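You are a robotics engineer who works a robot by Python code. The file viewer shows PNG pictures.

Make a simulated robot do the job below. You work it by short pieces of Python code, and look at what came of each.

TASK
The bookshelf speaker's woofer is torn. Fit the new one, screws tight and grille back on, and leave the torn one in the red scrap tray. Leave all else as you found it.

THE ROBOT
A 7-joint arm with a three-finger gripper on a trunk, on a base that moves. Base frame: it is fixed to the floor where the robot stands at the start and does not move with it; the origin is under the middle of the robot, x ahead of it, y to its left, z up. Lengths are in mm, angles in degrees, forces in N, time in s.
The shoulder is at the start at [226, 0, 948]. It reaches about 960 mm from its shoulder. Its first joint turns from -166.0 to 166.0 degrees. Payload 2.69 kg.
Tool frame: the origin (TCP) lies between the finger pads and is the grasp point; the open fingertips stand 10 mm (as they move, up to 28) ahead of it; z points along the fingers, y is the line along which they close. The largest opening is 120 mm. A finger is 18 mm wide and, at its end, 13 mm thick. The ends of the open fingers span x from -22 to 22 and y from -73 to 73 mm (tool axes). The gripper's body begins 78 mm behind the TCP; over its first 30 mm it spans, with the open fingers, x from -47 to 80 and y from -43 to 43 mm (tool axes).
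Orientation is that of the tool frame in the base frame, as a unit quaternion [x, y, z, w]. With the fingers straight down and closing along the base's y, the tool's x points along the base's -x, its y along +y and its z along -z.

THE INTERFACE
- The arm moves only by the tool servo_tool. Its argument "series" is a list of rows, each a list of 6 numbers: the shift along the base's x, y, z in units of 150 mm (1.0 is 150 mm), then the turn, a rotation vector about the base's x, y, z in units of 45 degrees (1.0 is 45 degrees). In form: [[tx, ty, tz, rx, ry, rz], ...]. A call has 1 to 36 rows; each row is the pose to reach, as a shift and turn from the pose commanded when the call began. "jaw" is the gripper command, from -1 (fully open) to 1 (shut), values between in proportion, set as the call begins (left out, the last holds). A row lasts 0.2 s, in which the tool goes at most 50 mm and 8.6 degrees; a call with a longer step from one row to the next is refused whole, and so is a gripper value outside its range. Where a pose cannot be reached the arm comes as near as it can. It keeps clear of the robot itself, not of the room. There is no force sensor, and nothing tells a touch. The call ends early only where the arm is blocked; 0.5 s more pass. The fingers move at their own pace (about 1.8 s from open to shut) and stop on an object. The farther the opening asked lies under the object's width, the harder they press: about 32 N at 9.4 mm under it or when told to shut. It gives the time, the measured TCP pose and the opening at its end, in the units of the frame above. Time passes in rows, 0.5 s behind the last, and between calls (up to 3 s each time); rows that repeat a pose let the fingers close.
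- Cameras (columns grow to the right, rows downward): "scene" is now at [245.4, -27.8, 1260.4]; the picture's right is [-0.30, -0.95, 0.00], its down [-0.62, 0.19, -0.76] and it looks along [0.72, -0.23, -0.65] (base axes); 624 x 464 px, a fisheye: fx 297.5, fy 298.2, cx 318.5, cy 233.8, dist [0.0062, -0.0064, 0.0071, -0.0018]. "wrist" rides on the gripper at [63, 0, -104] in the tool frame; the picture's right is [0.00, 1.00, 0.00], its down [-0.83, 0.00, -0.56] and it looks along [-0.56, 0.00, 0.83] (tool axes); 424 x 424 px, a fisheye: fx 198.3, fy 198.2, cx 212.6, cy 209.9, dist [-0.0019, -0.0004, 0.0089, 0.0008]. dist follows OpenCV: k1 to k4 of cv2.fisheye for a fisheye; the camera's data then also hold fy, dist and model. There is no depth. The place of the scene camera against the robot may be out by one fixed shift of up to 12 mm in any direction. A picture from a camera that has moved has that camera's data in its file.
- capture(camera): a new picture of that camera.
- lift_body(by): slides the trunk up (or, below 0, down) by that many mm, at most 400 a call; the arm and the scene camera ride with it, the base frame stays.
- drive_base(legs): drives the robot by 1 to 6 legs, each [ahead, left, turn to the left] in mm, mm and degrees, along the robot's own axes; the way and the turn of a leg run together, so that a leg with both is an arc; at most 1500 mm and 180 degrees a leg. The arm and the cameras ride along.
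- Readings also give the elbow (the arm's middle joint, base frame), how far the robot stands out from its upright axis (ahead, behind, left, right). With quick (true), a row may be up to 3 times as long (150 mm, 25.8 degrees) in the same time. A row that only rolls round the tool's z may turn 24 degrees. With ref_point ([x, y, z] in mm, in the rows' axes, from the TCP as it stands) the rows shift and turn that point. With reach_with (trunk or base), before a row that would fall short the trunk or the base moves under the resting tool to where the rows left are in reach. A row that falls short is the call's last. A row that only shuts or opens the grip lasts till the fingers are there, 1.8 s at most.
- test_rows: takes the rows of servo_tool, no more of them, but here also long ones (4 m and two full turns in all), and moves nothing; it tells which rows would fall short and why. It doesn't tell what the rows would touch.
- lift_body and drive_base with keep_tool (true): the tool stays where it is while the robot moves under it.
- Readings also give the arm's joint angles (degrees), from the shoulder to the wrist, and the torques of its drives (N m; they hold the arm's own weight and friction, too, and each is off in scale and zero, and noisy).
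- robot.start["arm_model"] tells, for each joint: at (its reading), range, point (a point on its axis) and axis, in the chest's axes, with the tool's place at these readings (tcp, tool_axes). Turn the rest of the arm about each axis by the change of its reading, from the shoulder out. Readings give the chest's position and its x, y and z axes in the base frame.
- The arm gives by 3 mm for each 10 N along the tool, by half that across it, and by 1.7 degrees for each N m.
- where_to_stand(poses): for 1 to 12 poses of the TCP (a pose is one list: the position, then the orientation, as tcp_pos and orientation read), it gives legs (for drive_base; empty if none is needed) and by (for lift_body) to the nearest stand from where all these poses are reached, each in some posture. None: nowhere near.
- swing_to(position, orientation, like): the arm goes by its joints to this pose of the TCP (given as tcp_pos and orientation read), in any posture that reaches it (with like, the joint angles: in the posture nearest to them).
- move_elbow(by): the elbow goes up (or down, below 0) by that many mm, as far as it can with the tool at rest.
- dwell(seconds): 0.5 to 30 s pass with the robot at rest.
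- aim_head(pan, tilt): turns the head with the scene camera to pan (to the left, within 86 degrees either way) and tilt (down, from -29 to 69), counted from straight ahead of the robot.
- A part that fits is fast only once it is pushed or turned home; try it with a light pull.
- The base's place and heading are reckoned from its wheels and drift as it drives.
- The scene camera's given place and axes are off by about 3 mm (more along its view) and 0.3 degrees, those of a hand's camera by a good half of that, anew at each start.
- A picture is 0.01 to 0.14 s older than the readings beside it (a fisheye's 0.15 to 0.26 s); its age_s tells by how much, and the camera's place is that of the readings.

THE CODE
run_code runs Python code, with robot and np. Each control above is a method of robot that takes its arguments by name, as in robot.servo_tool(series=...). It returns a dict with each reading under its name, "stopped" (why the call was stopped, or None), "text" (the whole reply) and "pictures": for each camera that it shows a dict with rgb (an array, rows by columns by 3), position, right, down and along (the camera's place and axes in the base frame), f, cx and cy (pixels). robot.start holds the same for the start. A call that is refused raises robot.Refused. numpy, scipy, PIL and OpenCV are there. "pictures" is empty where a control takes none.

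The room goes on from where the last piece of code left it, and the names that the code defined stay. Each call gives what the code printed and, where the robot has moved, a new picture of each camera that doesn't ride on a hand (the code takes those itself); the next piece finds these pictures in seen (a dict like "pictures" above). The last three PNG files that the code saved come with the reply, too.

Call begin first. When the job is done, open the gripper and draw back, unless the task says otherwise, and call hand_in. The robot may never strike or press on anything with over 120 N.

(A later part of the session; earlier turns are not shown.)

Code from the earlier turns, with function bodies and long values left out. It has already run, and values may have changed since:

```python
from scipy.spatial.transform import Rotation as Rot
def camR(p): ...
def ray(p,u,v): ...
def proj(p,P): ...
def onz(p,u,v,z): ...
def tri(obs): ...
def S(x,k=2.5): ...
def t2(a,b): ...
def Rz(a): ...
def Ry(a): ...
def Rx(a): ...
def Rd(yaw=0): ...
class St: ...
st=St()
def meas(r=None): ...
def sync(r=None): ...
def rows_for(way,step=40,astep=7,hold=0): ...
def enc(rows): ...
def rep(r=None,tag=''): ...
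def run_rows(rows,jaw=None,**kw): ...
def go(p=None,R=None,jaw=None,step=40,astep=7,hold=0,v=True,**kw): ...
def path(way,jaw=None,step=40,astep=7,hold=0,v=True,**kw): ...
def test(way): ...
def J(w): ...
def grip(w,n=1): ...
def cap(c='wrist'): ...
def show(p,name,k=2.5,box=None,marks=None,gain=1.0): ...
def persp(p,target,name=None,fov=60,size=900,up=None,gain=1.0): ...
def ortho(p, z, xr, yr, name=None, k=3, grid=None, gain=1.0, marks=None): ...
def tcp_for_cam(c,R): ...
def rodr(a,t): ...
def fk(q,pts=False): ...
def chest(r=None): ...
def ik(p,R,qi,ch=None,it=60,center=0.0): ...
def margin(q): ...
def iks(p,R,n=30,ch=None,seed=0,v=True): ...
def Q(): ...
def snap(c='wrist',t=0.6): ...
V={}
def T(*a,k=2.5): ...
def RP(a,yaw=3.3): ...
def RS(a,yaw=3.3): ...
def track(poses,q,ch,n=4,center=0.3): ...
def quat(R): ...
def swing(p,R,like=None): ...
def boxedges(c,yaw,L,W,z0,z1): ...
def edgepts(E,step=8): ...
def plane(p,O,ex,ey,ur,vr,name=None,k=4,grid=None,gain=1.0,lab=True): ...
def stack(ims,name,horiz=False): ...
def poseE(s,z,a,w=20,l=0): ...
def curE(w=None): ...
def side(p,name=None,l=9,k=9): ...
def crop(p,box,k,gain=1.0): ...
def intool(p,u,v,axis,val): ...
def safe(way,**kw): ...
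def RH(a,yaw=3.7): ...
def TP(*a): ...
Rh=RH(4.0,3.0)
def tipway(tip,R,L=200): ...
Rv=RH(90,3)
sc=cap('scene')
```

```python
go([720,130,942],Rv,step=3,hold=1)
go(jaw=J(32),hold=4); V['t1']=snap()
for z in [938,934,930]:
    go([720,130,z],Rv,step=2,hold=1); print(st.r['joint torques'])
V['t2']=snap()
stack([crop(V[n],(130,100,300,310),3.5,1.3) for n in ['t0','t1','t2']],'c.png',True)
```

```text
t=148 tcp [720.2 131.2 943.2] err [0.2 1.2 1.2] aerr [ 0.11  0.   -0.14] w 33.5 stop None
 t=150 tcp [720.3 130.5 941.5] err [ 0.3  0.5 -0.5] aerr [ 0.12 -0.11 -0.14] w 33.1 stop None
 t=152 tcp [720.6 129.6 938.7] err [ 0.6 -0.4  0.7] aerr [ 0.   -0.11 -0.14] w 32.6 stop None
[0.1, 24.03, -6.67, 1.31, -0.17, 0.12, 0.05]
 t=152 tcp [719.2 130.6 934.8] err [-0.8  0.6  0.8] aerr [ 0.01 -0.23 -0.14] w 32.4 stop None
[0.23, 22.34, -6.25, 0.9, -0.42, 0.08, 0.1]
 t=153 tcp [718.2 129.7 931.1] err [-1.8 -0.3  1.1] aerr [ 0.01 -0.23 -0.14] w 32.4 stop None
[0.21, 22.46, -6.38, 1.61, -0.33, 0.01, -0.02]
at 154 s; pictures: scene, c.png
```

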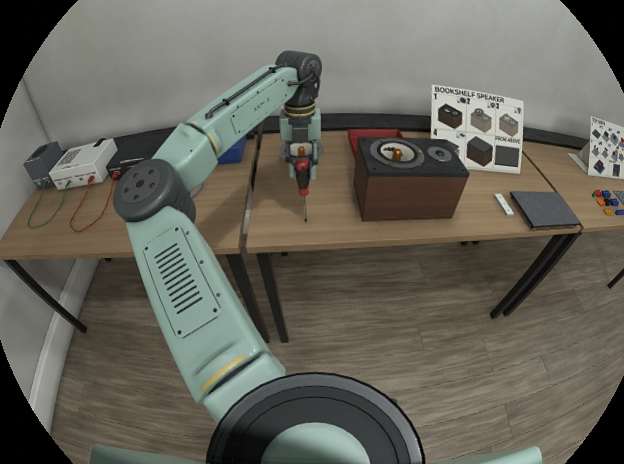

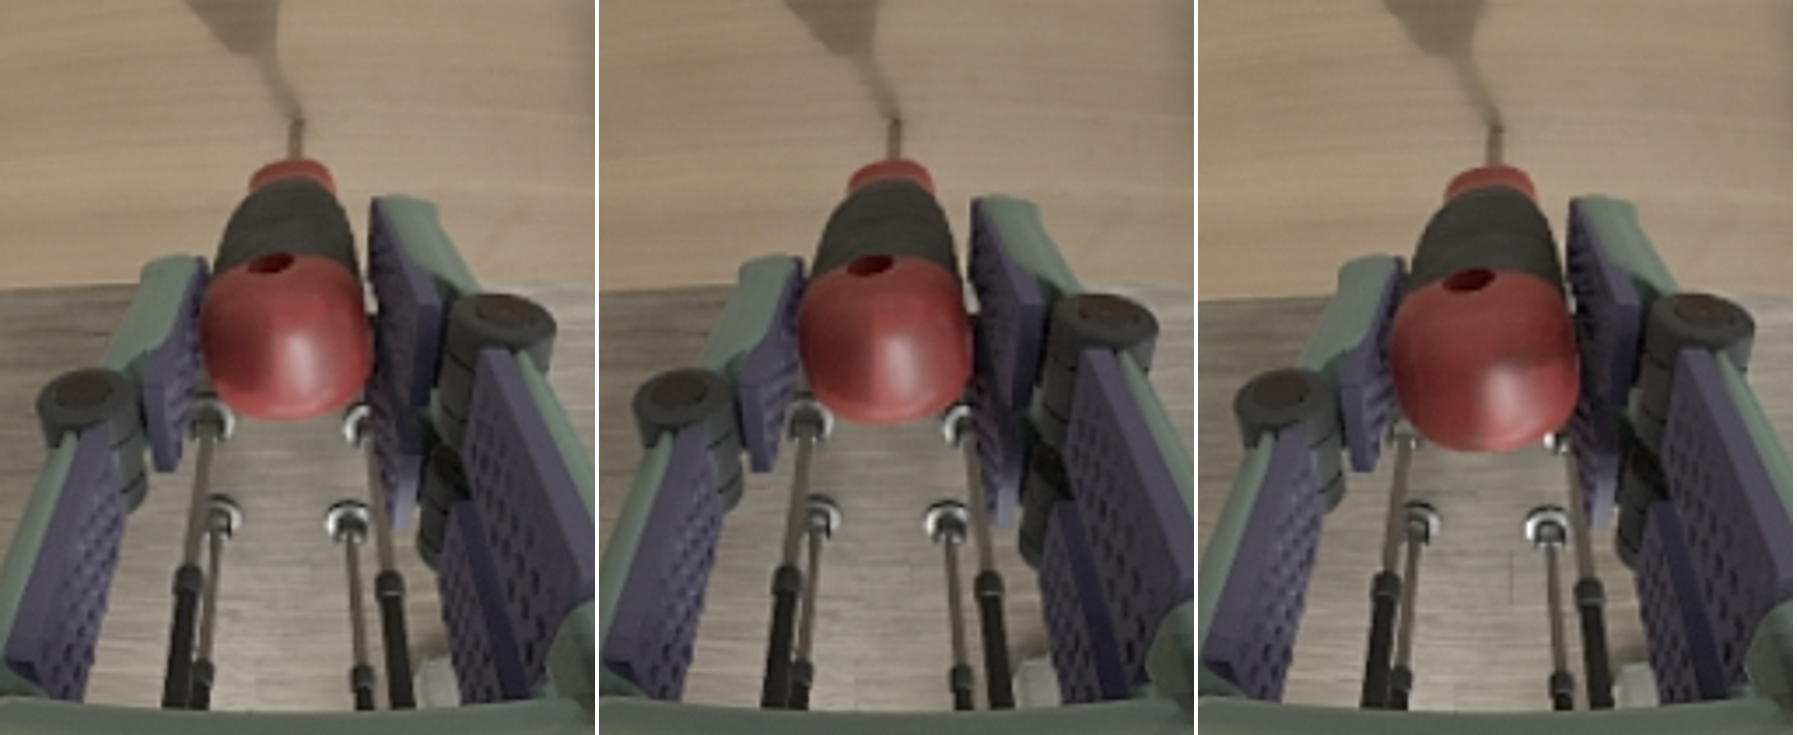

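```python
go([720,130,917],Rv,step=2.5,hold=1); print(st.r['joint torques'])
go([720,130,918.5],Rv,hold=1)
go(jaw=1,hold=4)
go([720,130,928],Rv,step=4,hold=1); V['t3']=snap()
for z in [920,917,914]:
    go([720,130,z],Rv,step=3,hold=1); print(st.r['joint torques'])
V['t4']=snap()
go([720,130,960],Rv,step=15)
stack([crop(V[n],(130,100,300,310),3.5,1.3) for n in ['t2','t3','t4']],'c.png',True)
```

```text
t=156 tcp [718.2 130.8 915.9] err [-1.8  0.8 -1.1] aerr [ 0.   -0.11 -0.14] w 32.3 stop None
[0.43, 24.89, -7.58, 1.26, -0.39, -0.1, 0.11]
 t=157 tcp [719.4 132.  917.3] err [-0.6  2.  -1.2] aerr [ 0.   -0.11 -0.14] w 32.3 stop None
 t=158 tcp [719.5 131.9 917. ] err [-0.5  1.9 -1.5] aerr [ 0.   -0.11 -0.14] w 32.3 stop None
 t=159 tcp [719.8 130.2 928.1] err [-0.2  0.2  0.1] aerr [ 0.   -0.11 -0.14] w 32.3 stop None
 t=161 tcp [720.2 130.9 921.5] err [0.2 0.9 1.5] aerr [ 0.   -0.11 -0.14] w 32.3 stop None
[-0.21, 26.0, -7.6, 1.07, -0.21, 0.07, 0.07]
 t=161 tcp [720.3 130.4 917.9] err [0.3 0.4 0.9] aerr [ 0.   -0.11 -0.14] w 32.3 stop None
[0.3, 26.78, -7.18, 0.67, -0.42, -0.04, 0.11]
 t=162 tcp [720.1 130.3 917.9] err [0.1 0.3 3.9] aerr [ 0.   -0.11 -0.14] w 32.3 stop None
[0.74, 24.46, -6.82, 0.51, -0.37, 0.01, 0.15]
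 t=164 tcp [719.6 128.9 959.9] err [-0.4 -1.1 -0.1] aerr [ 0.   -0.11 -0.14] w 32.3 stop None
at 164 s; pictures: scene, c.png
```

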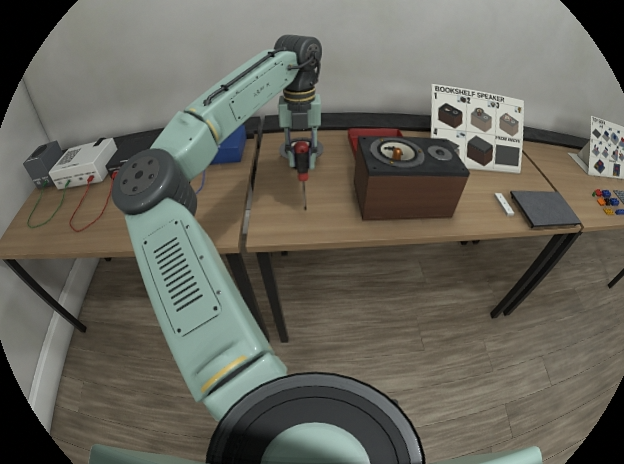

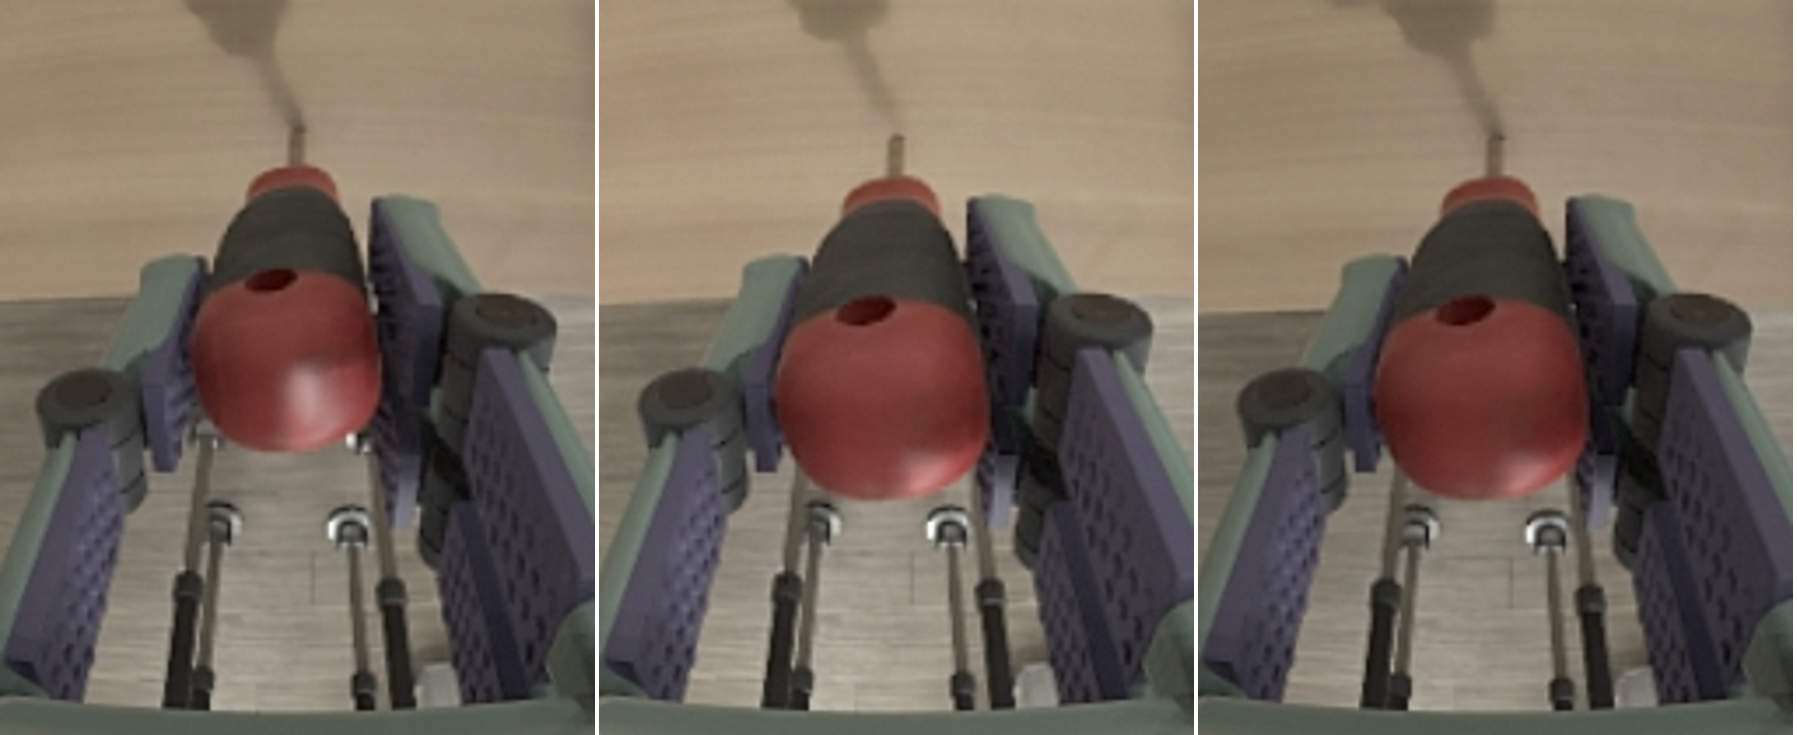

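```python
L=176.
print([onz(V['h8'],S(u),S(v),917) for u,v in [(299,206),(399,213),(384,440)]])
for bx,by in [(180,-190),(130,-190),(80,-190),(130,-280),(180,-300)]:
    ch=(np.array([bx+126,by,1033.]),np.eye(3)); s=''
    for p_ in [[757,-95,1095],[757,-95,1130],[865,-90,1130],[810,-185,1130],[800,-544,1130],[830,-544,930]]:
        q,e=ik(p_,Rd(-90),[-40,105,70,80,-105,-105,40],ch,center=0.3); s+=' | e%.0f m%.0f'%(e,margin(q))
    print(bx,by,s)
```

```text
[array([748.16, -99.39, 917.  ]), array([853.55, -93.37, 917.  ]), array([ 806.3 , -188.81,  917.  ])]
180 -190  | e0 m7 | e0 m4 | e0 m3 | e0 m4 | e0 m3 | e0 m20
130 -190  | e0 m7 | e0 m4 | e0 m3 | e0 m4 | e0 m2 | e0 m19
80 -190  | e0 m7 | e0 m3 | e0 m2 | e0 m3 | e0 m1 | e0 m19
130 -280  | e0 m7 | e0 m4 | e0 m3 | e0 m3 | e0 m3 | e0 m20
180 -300  | e0 m7 | e0 m4 | e0 m3 | e0 m4 | e0 m3 | e0 m20
at 164 s; pictures: none, as the robot has not moved
```

```python
ok=safe([([640,110,1060],Rd(-135)),([520,100,1125],Rd(-90))],step=30)
if ok:
    r=robot.drive_base(legs=[[268,-310,0]]); sync(r); print(r['text'])
    ok=safe([([805,-130,1125],Rd(-90))])
    V['k1']=snap(); show(V['k1'],'c.png'); print(Q())
    ortho(V['k1'],917,(700,920),(-330,-20),'b.png',k=4,grid=20,gain=1.3)
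```

```text
t=167 tcp [ 519.5   99.5 1124.4] err [-0.5 -0.5 -0.6] aerr [ 0.  0. -0.] w 32.3 stop None
time_s: 169.6
tcp_pos: [785.4, -209.4, 1122.9]
orientation: [0.707, 0.707, 0.0, -0.001]
grip_width: 32.3
joint angles: [-63.5, 119.7, 60.6, 102.5, -127.2, -108.0, 37.4]
joint torques: [-0.34, 15.47, -6.46, -4.69, -0.4, -0.06, 0.08]
elbow: [559.4, 40.6, 1230.1]
trunk travel left (down, up): [-612.0, 1.0]
robot x, y, heading: [168.2, -222.7, 0.2]
stands out: [665.0, 306.0, 331.0, 306.0]
chest position: [298.5, -219.1, 1034.7]
chest axes: [[1.0, 0.0058, -0.0009], [-0.0058, 1.0, 0.0005], [0.0009, -0.0005, 1.0]]
head pan, tilt: [0.0, 47.9]
 t=171 tcp [ 803.2 -129.  1126. ] err [-1.8  1.   1. ] aerr [-0.16 -0.   -0.  ] w 32.3 stop None
[ -68.4  115.9   60.8   97.1 -121.8 -112.3   48.4]
at 171 s; pictures: scene, c.png, b.png
```

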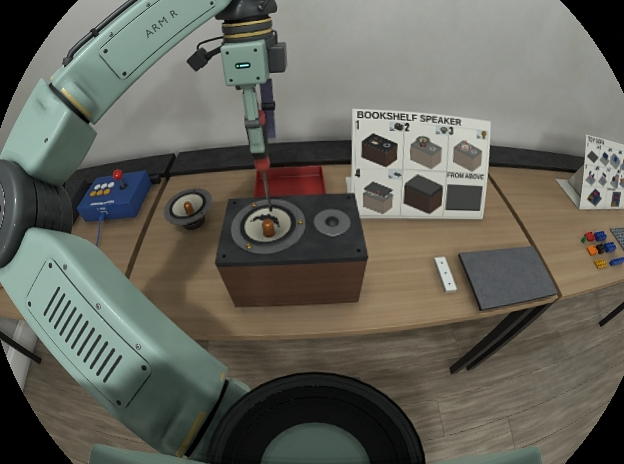

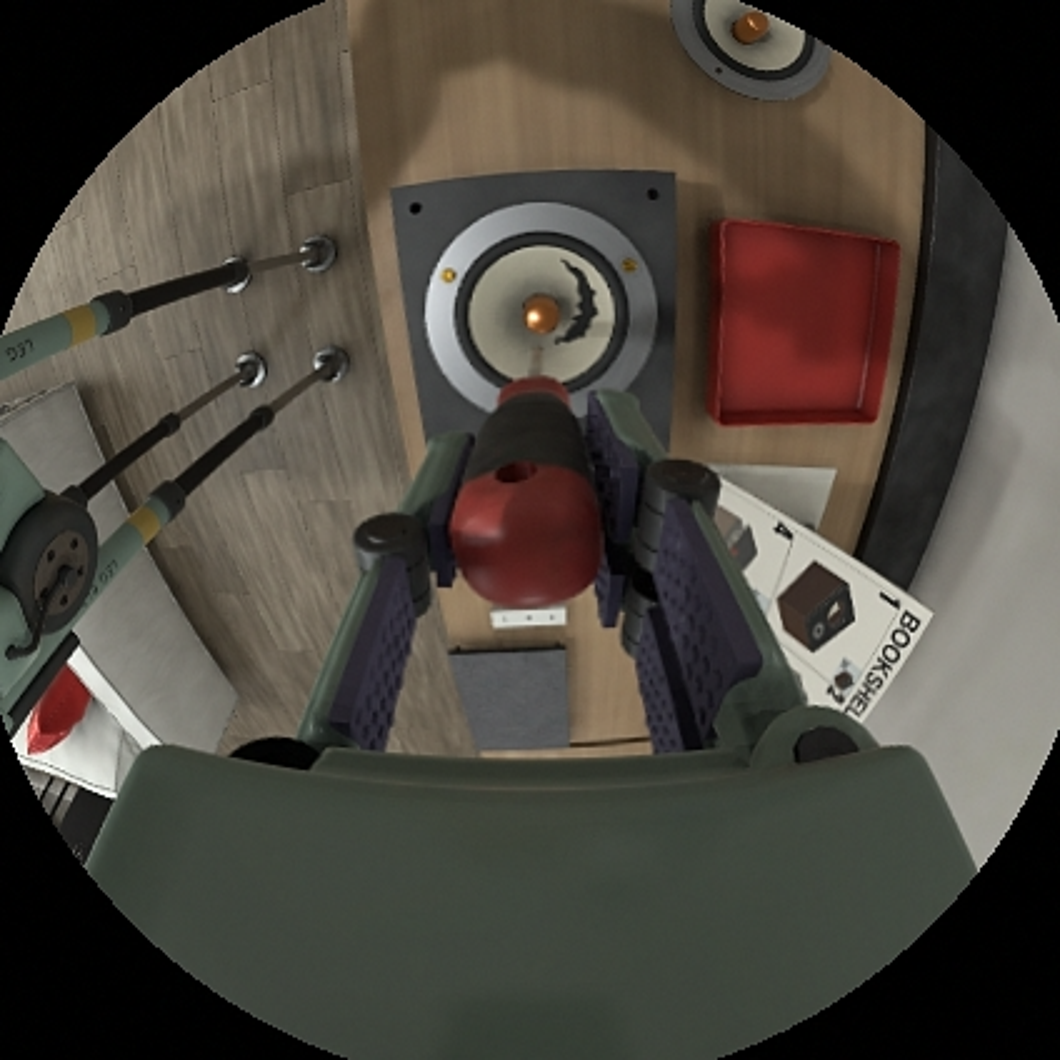

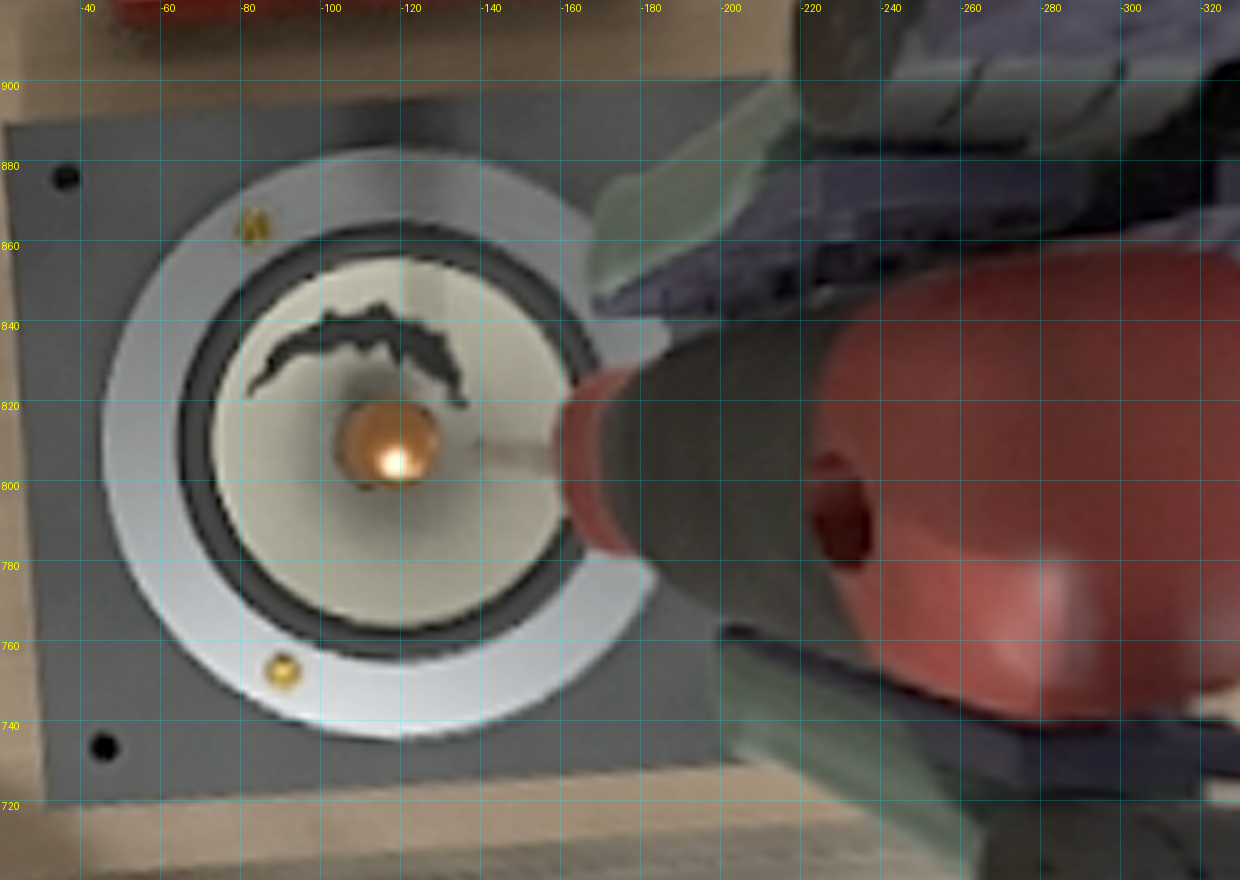

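```python
def snap(c='wrist',t=0.6):
    r=robot.dwell(seconds=t); st.r=r
    p=cap(c); p['tcp'],p['R']=meas(r); p['w']=r['grip_width']; p['q']=Q(); p['cp']=st.cp.copy(); p['cR']=st.cR.copy()
    return p
st.yaw=-90
def yawpath(p,yaw,y0=None,ad=20):
    y0=st.yaw if y0 is None else y0
    n=max(1,int(np.ceil(abs(yaw-y0)/80))); p0=st.cp.copy(); p=np.array(p,float)
    return [(p0+(p-p0)*i/n,Rd(y0+(yaw-y0)*i/n)) for i in range(1,n+1)]
def mv(p,yaw=None,check=True,**kw):
    yaw=st.yaw if yaw is None else yaw
    for w_ in yawpath(p,yaw):
        ok=safe([w_],**kw) if check else path([w_],**kw)
        if not ok: return False
    st.yaw=yaw; return True
CV=[]
for p_,y_ in [([800,-230,1120],-90),([750,-150,1120],-140),([720,-150,1120],-190),([780,-200,1120],-40),([860,-150,1120],10),([830,-90,1120],60),([810,-40,1120],100),([820,-120,1120],30)]:
    if mv(p_,y_,v=False):
        CV.append(snap()); rep(); print('   ',Q())
stack([stack([crop(p,(100,20,330,230),2) for p in CV[i:i+4]],None,True) for i in (0,4)],'b.png')
```

```text
t=173 tcp [ 798.  -228.8 1121.8] err [-2.   1.2  1.8] aerr [-0. -0. -0.] w 32.3 stop None
    [ -59.3  120.3   63.   100.4 -126.4 -107.1   36.2]
 t=176 tcp [ 749.3 -150.  1122.7] err [-0.7  0.   2.7] aerr [-0.12  0.32 -0.27] w 32.3 stop None
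    [ -71.5  112.6   53.7  107.4 -125.8 -114.1   89.3]
 t=179 tcp [ 719.6 -149.8 1121.5] err [-0.4  0.2  1.5] aerr [ 0.  -0.  -0.1] w 32.3 stop None
    [ -73.9  110.7   49.7  112.  -127.9 -115.3  135.8]
 t=185 tcp [ 778.9 -200.2 1121.2] err [-1.1 -0.2  1.2] aerr [ 0.   -0.   -0.13] w 32.3 stop None
    [ -66.2  120.6   60.7  103.7 -128.3 -106.9  -11. ]
 t=188 tcp [ 859.1 -150.3 1121.7] err [-0.9 -0.3  1.7] aerr [ 0.11  0.01 -0.02] w 32.3 stop None
    [ -59.8  119.    68.9   87.9 -120.1 -109.5  -48.5]
 t=190 tcp [ 829.7  -90.6 1121.9] err [-0.3 -0.6  1.9] aerr [-0.06  0.1  -0.16] w 32.3 stop None
    [ -70.5  120.    68.2   91.1 -122.3 -108.3  -91.2]
 t=193 tcp [ 809.7  -39.8 1121.9] err [-0.3  0.2  1.9] aerr [-0.01  0.16 -0.02] w 32.3 stop None
    [ -76.   116.5   65.    91.4 -119.4 -111.7 -126.7]
 t=196 tcp [ 818.7 -121.7 1122. ] err [-1.3 -1.7  2. ] aerr [ 0.25 -0.05  0.13] w 32.3 stop None
    [ -65.   112.2   60.    94.7 -117.1 -115.7  -71.7]
at 196 s; pictures: scene, b.png
```

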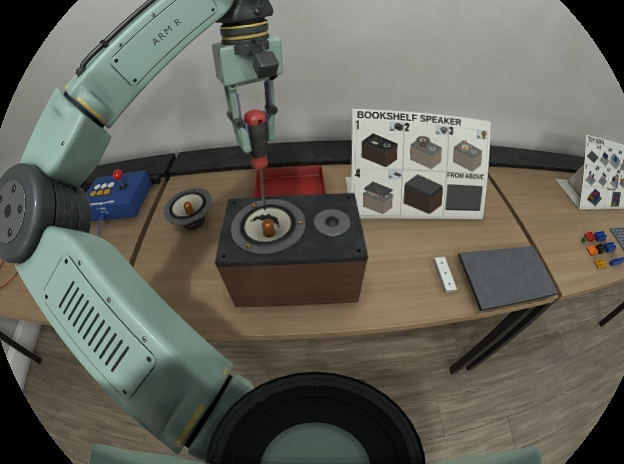

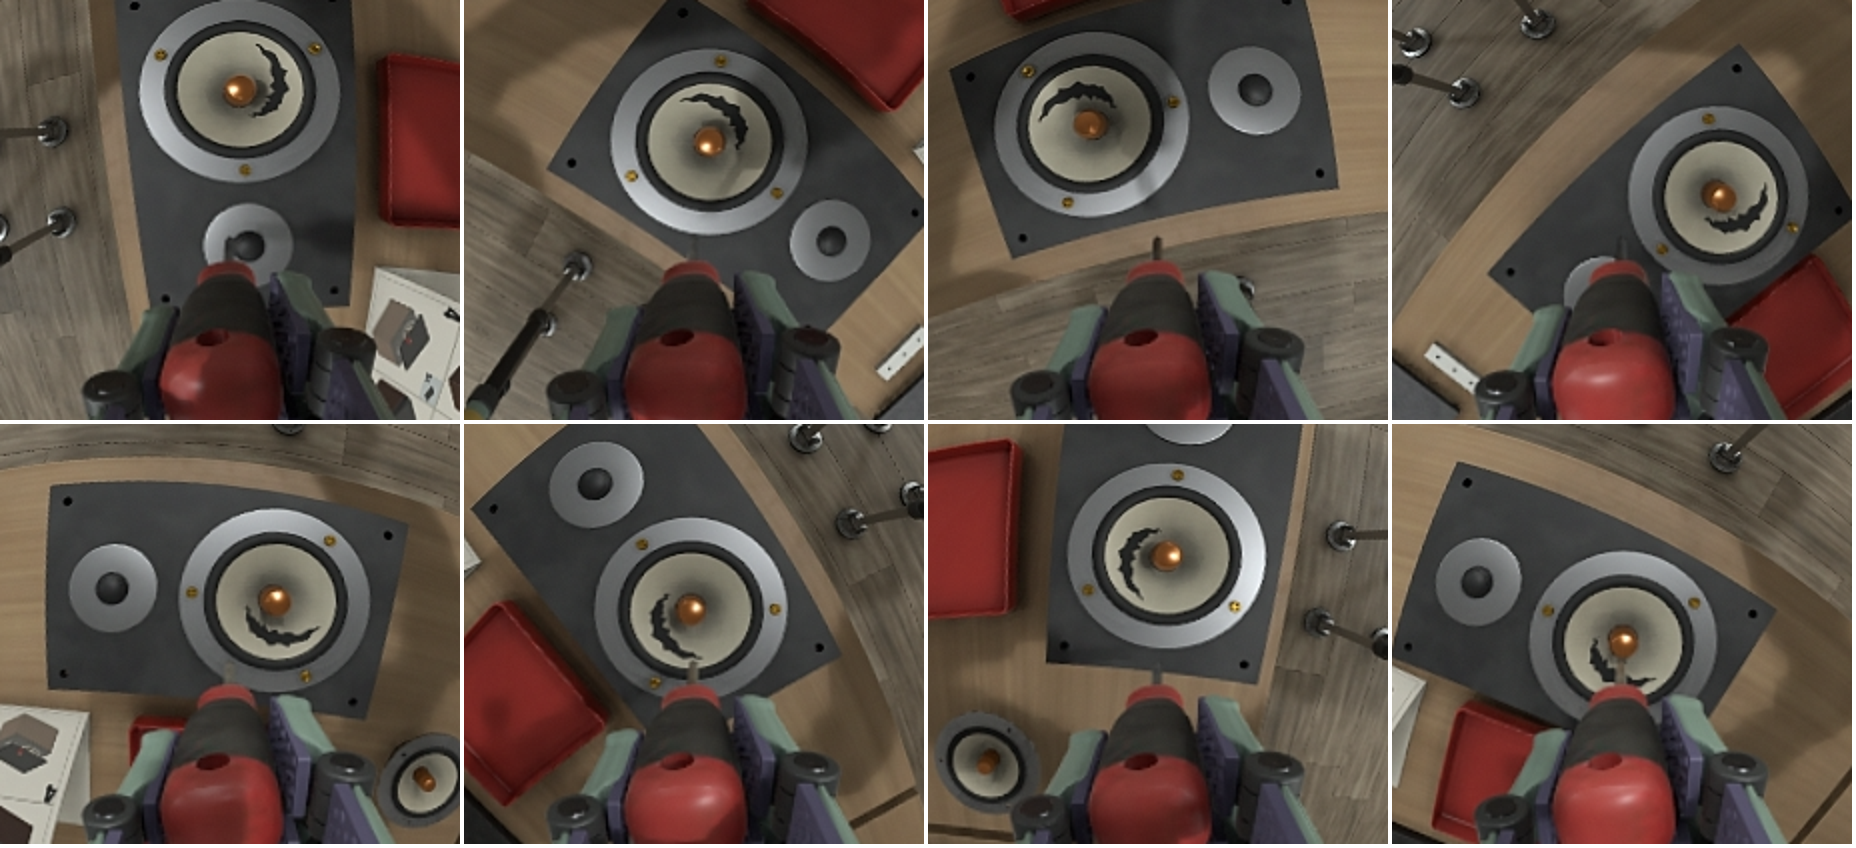

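```python
from scipy.optimize import least_squares
def blob(p,uv,kind,rad=6):
    a=p['rgb'].astype(float); u,v=uv
    for it in range(4):
        x0,y0=int(round(u)),int(round(v)); r=rad+3
        if x0<r or y0<r or x0>=a.shape[1]-r or y0>=a.shape[0]-r: return None
        sub=a[y0-r:y0+r+1,x0-r:x0+r+1]; yy,xx=np.mgrid[y0-r:y0+r+1,x0-r:x0+r+1]
        d=np.hypot(xx-u,yy-v); m=d<=rad; ring=(d>rad-1)&(d<=rad+1)
        if kind=='y':
            s=((sub[...,0]+sub[...,1])/2-sub[...,2])/(sub.max(2)+20)
            bg=np.median(s[ring]); s=s-bg; pk=np.sort(s[m])[-6]
            if pk<0.15: return None
            wgt=np.clip((s/pk-0.25)/0.45,0,1)*m
        else:
            g=sub.mean(2); bg=np.median(g[ring]); s=(bg-g)/bg; pk=s[m].max()
            if pk<0.25: return None
            wgt=np.clip((s/pk-0.25)/0.6,0,1)*m
        u=(wgt*xx).sum()/wgt.sum(); v=(wgt*yy).sum()/wgt.sum()
    return u,v,wgt.sum()
RC0=np.array([[0,1,0],[-0.8317,0,-0.5552],[-0.5552,0,0.8317]]).T
allp=CV+[V[k] for k in V if 'R' in V[k]]
offs=np.array([p['R'].T@(p['position']-p['tcp']) for p in allp]); print('cam off',offs.mean(0),offs.std(0))
RC0=Rot.from_matrix([p['R'].T@camR(p) for p in allp]).mean().as_matrix(); print(RC0, np.degrees(Rot.from_matrix([RC0.T@p['R'].T@camR(p) for p in allp]).as_rotvec()).std(0))
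TC0=offs.mean(0)
def mkcam(p,he,pos,R):
    q=dict(p); Rc=R@Rot.from_rotvec(np.radians(he[3:6])).as_matrix()@RC0
    q['position']=pos+R@(TC0+he[:3]); q['right'],q['down'],q['along']=Rc.T
    return q
PTS={'A':([752,-90.5,917],'y'),'B':([863,-83.5,917],'y'),'C':([814,-183,917],'y'),
     'NL':([733,-44,909],'k'),'FL':([876,-36,909],'k'),'NR':([747,-292,909],'k'),'FR':([890,-284,909],'k')}
def occluded(uv):
    u,v=uv
    return (v>146 and 135<u<295) or v>290
def collect(views,PTS,camf=lambda p:p):
    obs=[]
    for i,p in enumerate(views):
        for n,(P,k) in PTS.items():
            uv=proj(camf(p),P)
            if occluded(uv) or np.hypot(uv[0]-212,uv[1]-210)>215: continue
            b=blob(p,uv,k)
            if b and np.hypot(b[0]-uv[0],b[1]-uv[1])<5: obs.append((i,n,b[0],b[1],b[2]))
    return obs
obs=collect(CV,PTS); print(len(obs),[(o[0],o[1],round(o[4])) for o in obs])
names=list(PTS)
def ba(views,obs,mode,PTS):
    names=list(PTS)
    off=np.mean([p['tcp']-p['cp'] for p in views],0); roff=Rot.from_matrix([p['R']@p['cR'].T for p in views]).mean().as_matrix()
    def pose(p):
        if mode=='meas': return p['tcp'],p['R']
        return p['cp']+off,roff@p['cR']
    def f(x):
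        he=x[:6]; P=x[6:].reshape(-1,3); cams=[mkcam(p,he,*pose(p)) for p in views]
        r=[proj(cams[i],P[names.index(n)])-[u,v] for i,n,u,v,_ in obs]
        return np.r_[np.ravel(r)/0.3,he[:3]/2,he[3:]/0.25]
    x0=np.r_[np.zeros(6),np.ravel([PTS[n][0] for n in names])]
    s=least_squares(f,x0,loss='soft_l1'); r=f(s.x)[:-6]*0.3
    print(mode,'rms px %.2f'%np.sqrt((r**2).mean()),'he',s.x[:6],'off',off)
    P=s.x[6:].reshape(-1,3)
    for n,pp in zip(names,P): print('  ',n,pp)
    return s.x[:6],dict(zip(names,P)),r
he1,P1,r1=ba(CV,obs,'meas',PTS); he2,P2,r2=ba(CV,obs,'cmd',PTS)
```

```text
cam off [  63.42   -0.47 -103.85] [0.98 0.95 0.93]
[[ 0.   -0.83 -0.56]
 [ 1.    0.    0.  ]
 [-0.   -0.56  0.83]] [0.07 0.09 0.08]
42 [(0, 'A', 25), (0, 'B', 25), (0, 'C', 23), (0, 'NL', 16), (0, 'FL', 15), (1, 'A', 25), (1, 'B', 28), (1, 'C', 24), (1, 'NL', 14), (1, 'FL', 19), (1, 'FR', 9), (2, 'A', 23), (2, 'B', 32), (2, 'C', 27), (2, 'NL', 11), (2, 'FL', 14), (2, 'NR', 13), (2, 'FR', 13), (3, 'A', 26), (3, 'B', 24), (3, 'C', 23), (3, 'NL', 14), (3, 'FL', 10), (4, 'A', 25), (4, 'B', 25), (4, 'C', 24), (4, 'NL', 14), (4, 'NR', 14), (4, 'FR', 9), (5, 'A', 24), (5, 'C', 25), (5, 'NL', 13), (6, 'A', 25), (6, 'B', 25), (6, 'C', 25), (6, 'NL', 12), (6, 'FL', 13), (7, 'A', 24), (7, 'C', 26), (7, 'NL', 13), (7, 'NR', 15), (7, 'FR', 9)]
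meas rms px 0.39 he [ 0.58  1.71  0.2  -0.04  0.12 -0.03] off [-0.87 -0.15  1.84]
   A [753.48 -89.81 916.26]
   B [864.89 -82.31 915.59]
   C [ 815.36 -182.46  915.25]
   NL [733.41 -44.37 910.35]
   FL [879.24 -34.08 908.38]
   NR [ 748.72 -294.4   902.67]
   FR [ 895.27 -282.8   908.76]
cmd rms px 0.27 he [ 0.38  1.02  0.   -0.11  0.21  0.45] off [-0.87 -0.15  1.84]
   A [753.58 -89.26 914.66]
   B [865.71 -82.79 914.16]
   C [ 815.1  -183.02  913.55]
   NL [733.8  -43.39 908.71]
   FL [880.9  -34.13 906.31]
   NR [ 746.9  -294.86  901.48]
   FR [ 898.06 -288.51  897.27]
at 196 s; pictures: none, as the robot has not moved
```

```python
st.cp=st.cp+np.array([-0.87,-0.15,1.84])
for p in CV: p['cp']=p['cp']+np.array([-0.87,-0.15,1.84])
TV=[]
mv([680,-10,1115],100)
for y_ in [100,40,-20,-80,-140,-200]:
    mv([680,-10,1115],y_,v=False,astep=15); w=snap(); s=cap('scene'); s['w']=w; s['yaw']=y_; TV.append(s); rep()
uv=proj(TV[0],[680,-10,1115-L]); print(uv)
u0,v0=int(uv[0]),int(uv[1])
stack([crop(s,(u0-20,v0-60,u0+20,v0+15),7) for s in TV],'b.png',True)
stack([crop(s['w'],(200,128,230,158),9) for s in TV],'c.png',True)
```

```text
t=198 tcp [ 679.5  -10.6 1115.5] err [-0.5 -0.6  0.5] aerr [ 0.16  0.01 -0.34] w 32.3 stop None
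 t=199 tcp [ 679.4  -10.5 1115.4] err [-0.6 -0.5  0.4] aerr [-0.03  0.32 -0.34] w 32.3 stop None
 t=201 tcp [ 681.2  -10.8 1115.1] err [ 1.2 -0.8  0.1] aerr [ 0.18  0.19 -0.01] w 32.3 stop None
 t=203 tcp [ 681.   -10.7 1115. ] err [ 1.  -0.7  0. ] aerr [-0.02 -0.11 -0.28] w 32.3 stop None
 t=204 tcp [ 681.2  -10.6 1115.2] err [ 1.2 -0.6  0.2] aerr [-0.07 -0.09 -0.02] w 32.3 stop None
 t=206 tcp [ 681.1  -10.6 1114.9] err [ 1.1 -0.6 -0.1] aerr [-0.22 -0.08 -0.23] w 32.3 stop None
 t=208 tcp [ 681.1  -10.9 1114.9] err [ 1.1 -0.9 -0.1] aerr [0.02 0.11 0.08] w 32.3 stop None
[196.81 273.91]
at 208 s; pictures: scene, b.png, c.png
```

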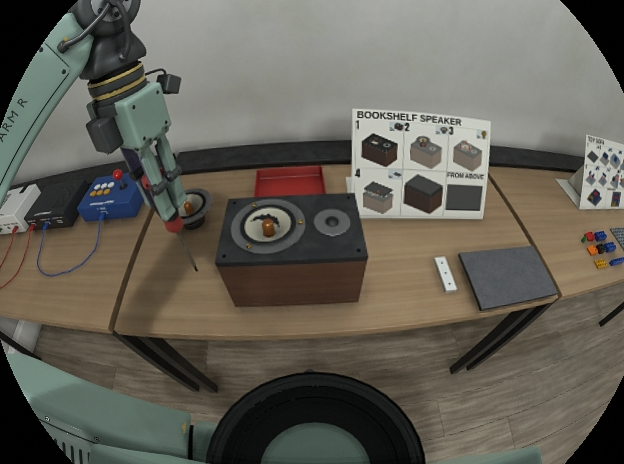

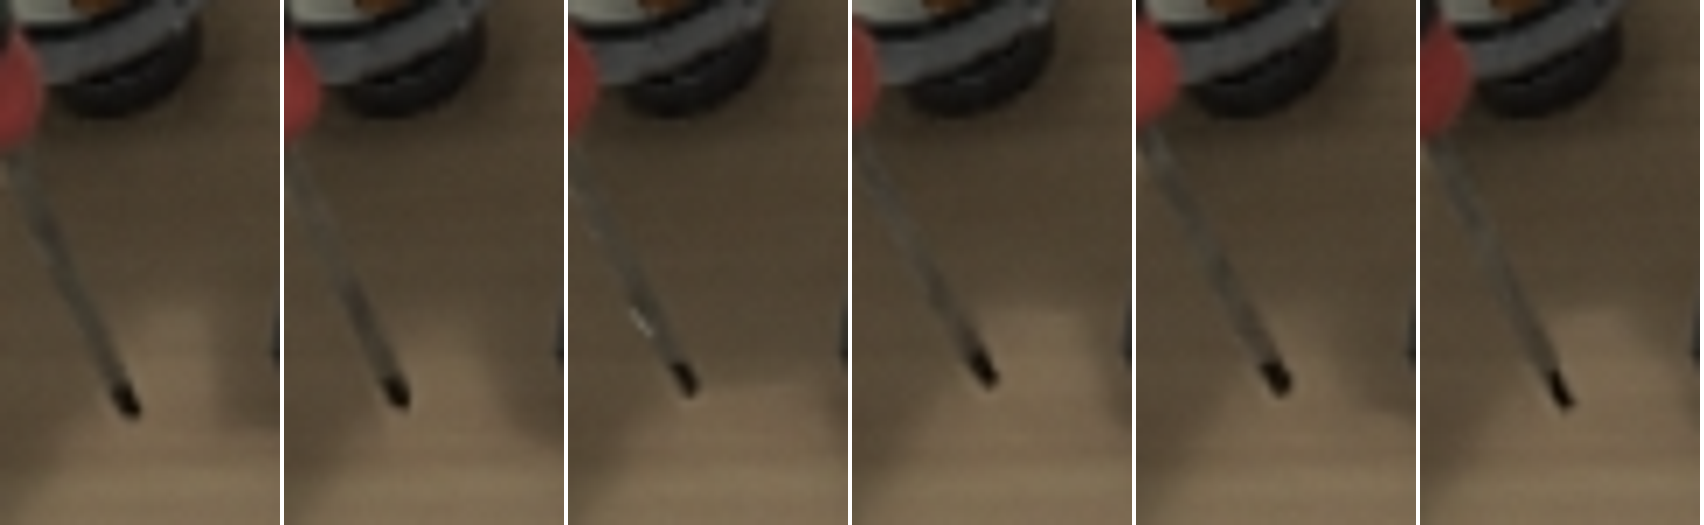

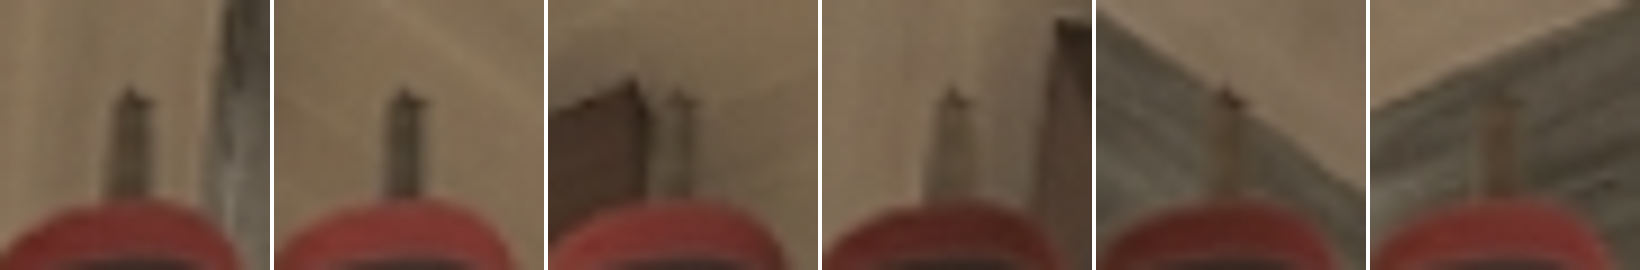

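```python
def darkc(p,uv,rad=5):
    g=p['rgb'].astype(float).mean(2); u,v=uv
    for it in range(4):
        x0,y0=int(round(u)),int(round(v)); r=rad+2
        sub=g[y0-r:y0+r+1,x0-r:x0+r+1]; yy,xx=np.mgrid[y0-r:y0+r+1,x0-r:x0+r+1]
        m=np.hypot(xx-u,yy-v)<=rad; bg=np.median(sub[m]); mn=sub[m].min()
        wgt=np.clip((bg-sub)/(bg-mn)-0.35,0,1)*m
        u=(wgt*xx).sum()/wgt.sum(); v=(wgt*yy).sum()/wgt.sum()
    return np.array([u,v])
def fit_tip(TV,L,guess):
    U=[darkc(s,guess,6) for s in TV]; U=[darkc(s,u,4) for s,u in zip(TV,U)]
    cam=dict(TV[0]); cam['position']=np.mean([s['position'] for s in TV],0)
    def f(x):
        return np.ravel([proj(cam,s['w']['cp']+s['w']['cR']@[x[0],x[1],L-6])+x[2:4]-u for s,u in zip(TV,U)])
    s_=least_squares(f,np.zeros(4)); print('scene fit',s_.x,'res',s_.fun)
    return s_.x[:2]
txy=fit_tip(TV,L,(u0-2,v0-5))
pw=mkcam(TV[0]['w'],he2,np.zeros(3),np.eye(3))
def tipray(u,v,z,he): 
    c=mkcam(TV[0]['w'],he,np.zeros(3),np.eye(3)); return onz(c,u,v,z)
uu,vv=200+S(131,9),128+S(103,9); print(uu,vv)
print('wrist tip',tipray(uu,vv,L-3,he2),tipray(uu,vv,L-3,he1),tipray(uu,vv,L-3,np.zeros(6)))
```

```text
scene fit [-0.31  4.16 -1.9  -4.49] res [-0.16 -0.29 -0.03 -0.14 -0.21  0.08 -0.05  0.33  0.26 -0.06  0.19  0.08]
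214.11111111111111 139.0
wrist tip [ -0.43   2.99 173.  ] [ -0.58   3.91 173.  ] [ -1.83   1.97 173.  ]
at 208 s; pictures: none, as the robot has not moved
```

```python
TIP=np.array([-0.4,3.9,176.])
for p_,y_ in [([685,-100,1115],-180),([685,-100,1000],-180),([690,-175,1000],-165)]:
    mv(p_,y_,v=False); CV.append(snap()); rep()
mv([690,-100,1120],-165,v=False); mv([820,-60,1120],0,v=False); mv([945,-90,1110],0,v=False)
for p_,y_ in [([945,-90,1000],0),([945,-160,1000],-15)]:
    mv(p_,y_,v=False); CV.append(snap()); rep()
mv([945,-160,1115],-15,v=False)
stack([crop(p,(60,0,370,230),2.2) for p in [CV[-4],CV[-2]]],'b.png',True)
PTS2={n:(P2[n] if n in 'ABC' else P1[n],PTS[n][1]) for n in PTS}
obs=collect(CV,PTS2,lambda p:mkcam(p,he2,p['cp'],p['cR'])); print(len(obs))
he1,P1,r1=ba(CV,obs,'meas',PTS2); he2,P2,r2=ba(CV,obs,'cmd',PTS2)
print([(o[0],o[1],np.round(r2[2*i:2*i+2],1)) for i,o in enumerate(obs) if np.abs(r2[2*i:2*i+2]).max()>0.7])
stack([ortho(p,915,(P2[n][0]-10,P2[n][0]+10),(P2[n][1]-10,P2[n][1]+10),k=12,gain=1.4) for p,n in [(CV[-4],'A'),(CV[-2],'B'),(CV[-3],'C'),(CV[-1],'C')]],'c.png',True)
```

```text
t=210 tcp [ 684.4 -101.1 1114.7] err [-0.6 -1.1 -0.3] aerr [-0.11 -0.   -0.34] w 32.3 stop None
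 t=211 tcp [ 685.2 -100.8 1000.1] err [ 0.2 -0.8  0.1] aerr [-0.11 -0.   -0.46] w 32.3 stop None
 t=213 tcp [ 689.9 -174.8 1000.1] err [-0.1  0.2  0.1] aerr [-0.13  0.1  -0.3 ] w 32.3 stop None
 t=223 tcp [ 944.5  -91.5 1000.8] err [-0.5 -1.5  0.8] aerr [ 0.11  0.11 -0.46] w 32.3 stop None
 t=225 tcp [ 945.6 -160.2  998.5] err [ 0.6 -0.2 -1.5] aerr [-0.23  0.03 -0.06] w 32.3 stop None
65
meas rms px 0.41 he [ 1.62  1.49  0.36 -0.06 -0.06 -0.24] off [-0.03 -0.26 -0.06]
   A [753.27 -90.27 917.27]
   B [864.48 -82.45 916.03]
   C [ 815.46 -182.41  915.58]
   NL [733.01 -44.84 910.9 ]
   FL [878.37 -34.52 909.29]
   NR [ 750.   -290.52  911.86]
   FR [ 895.24 -281.58  910.28]
cmd rms px 0.39 he [ 0.14  1.12 -0.   -0.09  0.22  0.12] off [-0.03 -0.26 -0.06]
   A [752.99 -89.1  913.25]
   B [865.3  -82.5  914.52]
   C [ 815.35 -182.93  913.91]
   NL [732.86 -43.27 908.11]
   FL [879.42 -34.62 908.97]
   NR [ 748.8  -291.62  909.59]
   FR [ 895.32 -284.42  906.74]
[(1, 'A', array([-0.8,  0.4])), (1, 'NL', array([-0.9,  0.4])), (1, 'FL', array([-0.7,  0.3])), (3, 'A', array([-0.1, -0.8])), (7, 'NR', array([-0. ,  0.8])), (8, 'B', array([ 0.7, -0. ])), (8, 'FL', array([ 0.8, -0.2])), (12, 'B', array([-1.3,  0. ])), (12, 'FL', array([-1.4, -0.2]))]
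at 226 s; pictures: scene, b.png, c.png
```

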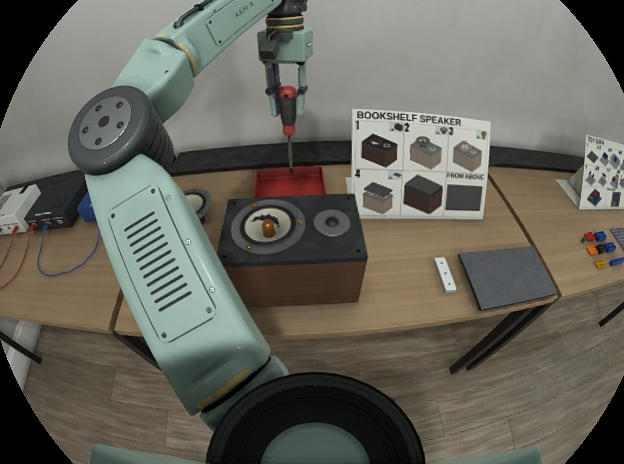

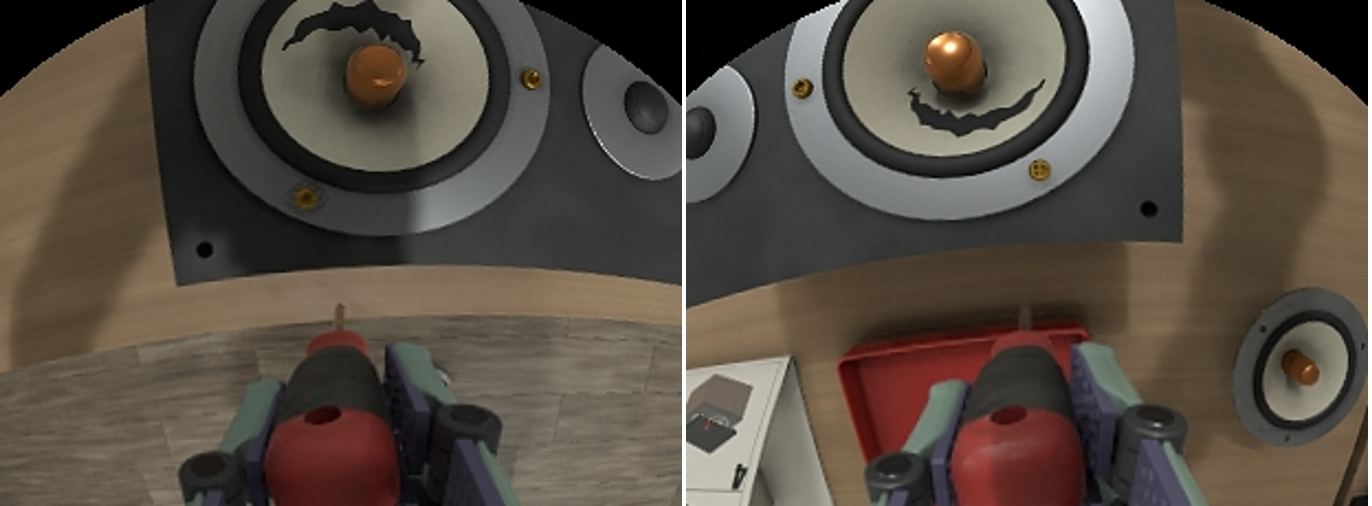

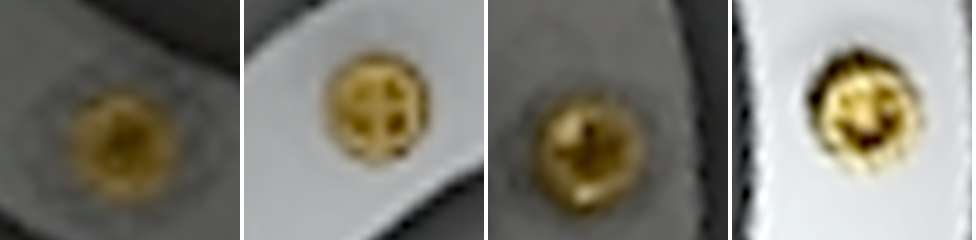

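```python
def bestpose(p,wc=0.4):
    Rpic=camR(p)@RC0.T; ppic=np.asarray(p['position'])-Rpic@np.array([63.2,-0.2,-103.9])
    pos=wc*p['cp']+(1-wc)/2*(p['tcp']+ppic)
    R=Rot.from_matrix([p['cR'],p['R'],Rpic]).mean([0.2,0.4,0.4]).as_matrix()
    return pos,R
def ba2(views,obs,PTS,he0=None,same=(('A','B','C'),('NL','FL','NR','FR')),v=True):
    names=list(PTS); n=len(names); base=[bestpose(p) for p in views]
    idx=[[k for k,o in enumerate(obs) if o[0]==i] for i in range(len(views))]
    ii=np.array([names.index(o[1]) for o in obs]); UV=np.array([o[2:4] for o in obs])
    def f(x):
        he=x[:6]; P=x[6:6+3*n].reshape(-1,3); D=x[6+3*n:].reshape(-1,6); r=np.zeros((len(obs),2))
        for i,p in enumerate(views):
            if idx[i]:
                c=mkcam(p,he,base[i][0]+D[i,:3],Rot.from_rotvec(np.radians(D[i,3:])).as_matrix()@base[i][1])
                r[idx[i]]=proj(c,P[ii[idx[i]]])-UV[idx[i]]
        ex=[]
        for g in same:
            g=[names.index(a) for a in g if a in names]
            ex+=[(P[a,2]-P[g[0],2])/0.3 for a in g[1:]]
        hp=np.r_[he[:3]/2,he[3:]/0.25] if he0 is None else (he-he0)/0.01
        return np.r_[r.ravel()/0.15,hp,(D[:,:3]/0.45).ravel(),(D[:,3:]/0.09).ravel(),ex]
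    x0=np.r_[np.zeros(6) if he0 is None else he0,np.ravel([PTS[a][0] for a in names]),np.zeros(6*len(views))]
    s=least_squares(f,x0); r=s.fun[:2*len(obs)]*0.15
    P=s.x[6:6+3*n].reshape(-1,3); sd=np.sqrt(np.diag(np.linalg.inv(s.jac.T@s.jac)))
    if v:
        print('rms px %.2f'%np.sqrt((r**2).mean()),'he',s.x[:6],'sd',sd[:6])
        for k,a in enumerate(names): print('  ',a,P[k],sd[6+3*k:9+3*k])
    return s.x[:6],dict(zip(names,P))
HE,PP=ba2(CV,obs,PTS2)
print('wrist tip',tipray(uu,vv,L-3,HE))
print([np.linalg.norm(PP[a]-PP[b]) for a,b in ['AB','BC','CA']])
def bc(p): return mkcam(p,HE,*bestpose(p))
```

```text
rms px 0.07 he [ 1.18  1.17  0.11 -0.09  0.06  0.01] sd [0.44 0.32 2.   0.06 0.09 0.15]
   A [753.3  -89.5  915.45] [0.21 0.22 2.09]
   B [864.67 -82.31 915.47] [0.26 0.27 2.1 ]
   C [ 815.27 -182.41  915.3 ] [0.21 0.2  2.08]
   NL [733.17 -44.04 909.98] [0.31 0.31 2.1 ]
   FL [878.59 -34.6  910.01] [0.36 0.36 2.1 ]
   NR [ 749.36 -291.08  910.06] [0.46 0.45 2.11]
   FR [ 894.65 -281.98  909.95] [0.47 0.49 2.1 ]
wrist tip [ -0.31   3.54 173.  ]
[np.float64(111.60893450488966), np.float64(111.62494227276758), np.float64(111.68295719923266)]
at 226 s; pictures: none, as the robot has not moved
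```

```python
TIP=np.array([-0.3,3.7,176.])
def Rtd():
    a=TIP-np.array([0,0,5.]); a/=np.linalg.norm(a); ax=np.cross([0,0,1],a)
    return Rot.from_rotvec(ax/np.linalg.norm(ax)*np.arccos(a[2])).as_matrix()
def dpose(P,yaw):
    R=Rd(yaw)@Rtd().T; return np.array(P,float)-R@TIP,R
def ctip(): return st.cp+st.cR@TIP
def mtip():
    p,R=meas(); return p+R@TIP
def drows(P,yaw,step=30,astep=8,P0=None,y0=None):
    P0=ctip() if P0 is None else P0; y0=st.yaw if y0 is None else y0; P=np.array(P,float)
    n=max(1,int(np.ceil(np.linalg.norm(P-P0)/step-1e-6)),int(np.ceil(abs(yaw-y0)/astep-1e-6)))
    return [dpose(P0+(P-P0)*i/n,y0+(yaw-y0)*i/n) for i in range(1,n+1)]
def dgo(P,yaw=None,step=30,astep=8,hold=0,v=True,check=False):
    yaw=st.yaw if yaw is None else yaw
    rows=drows(P,yaw,step,astep); rows+=[rows[-1]]*hold
    if check:
        sub=rows[:min(len(rows),int(165/astep),36)]
        r=robot.test_rows(series=enc(sub))
        if 'would fall short' in r['text']: print('NOT MOVED',r['text']); return False
    ok=run_rows(rows); st.yaw=yaw
    if v: drep()
    return ok
def drep():
    p,R=meas(); tq=st.r['joint torques']
    print('t=%.0f'%st.r['time_s'],'cmd',ctip(),'yaw %.0f'%st.yaw,'dtip',mtip()-ctip(),'dz %.1f'%(p[2]-st.cp[2]),'dyaw %.1f'%np.degrees(Rot.from_matrix(R@st.cR.T).as_rotvec()[2]),'w',st.r['grip_width'],'q7 %.0f'%Q()[6],'tq2 %.1f tq7 %.2f'%(tq[1],tq[6]))
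def pnp(p,LM,v=False):
    pos,R=bestpose(p); c=mkcam(p,HE,pos,R); ob=[]
    for n,(P,k) in LM.items():
        uv=proj(c,P)
        if occluded(uv) or np.hypot(uv[0]-212,uv[1]-210)>210 or (abs(uv[0]-214)<9 and 130<uv[1]<150): continue
        b=blob(p,uv,k)
        if b and np.hypot(b[0]-uv[0],b[1]-uv[1])<3: ob.append((n,P,b[:2]))
    if not ob: return pos,R,[]
    def f(x):
        c=mkcam(p,HE,pos+x[:3],Rot.from_rotvec(np.radians(x[3:])).as_matrix()@R)
        return np.r_[np.ravel([proj(c,P)-b for n,P,b in ob])/0.12,x[:3]/0.6,x[3:]/0.12]
    s=least_squares(f,np.zeros(6)); x=s.x
    return pos+x[:3],Rot.from_rotvec(np.radians(x[3:])).as_matrix()@R,[o[0] for o in ob]
LM={n:(PP[n],PTS[n][1]) for n in PP}
def seetip(LM_=None,skip=()):
    p=snap(); LM_=LM if LM_ is None else LM_
    pos,R,used=pnp(p,{k:v for k,v in LM_.items() if k not in skip}); p['tip']=pos+R@TIP; p['fit']=(pos,R)
    print('seen tip',p['tip'],'minus cmd',p['tip']-ctip(),used); return p
def tipcrop(p,k=12,gain=1.3): return crop(p,(194,120,234,156),k,gain)
A=PP['A'].copy()
dgo([A[0],A[1],945],-180,check=True)
dgo([A[0],A[1],923],-200,step=8,hold=1)
p=seetip(skip='A'); print('A',A)
sc=cap('scene'); uv=proj(sc,A).astype(int)
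stack([tipcrop(p),crop(sc,(uv[0]-20,uv[1]-26,uv[0]+20,uv[1]+10),12,1.3)],'b.png',True)
```

```text
t=231 cmd [753.3 -89.5 945. ] yaw -180 dtip [-2.06 -0.18  0.27] dz 0.3 dyaw -0.1 w 32.3 q7 139 tq2 17.8 tq7 0.05
t=232 cmd [753.3 -89.5 923. ] yaw -200 dtip [-0.13 -1.39 -0.03] dz -0.0 dyaw -0.2 w 32.3 q7 157 tq2 17.7 tq7 -0.05
seen tip [752.77 -90.34 922.4 ] minus cmd [-0.53 -0.85 -0.6 ] ['B', 'C', 'FL', 'NR']
A [753.3  -89.5  915.45]
at 232 s; pictures: scene, b.png
```

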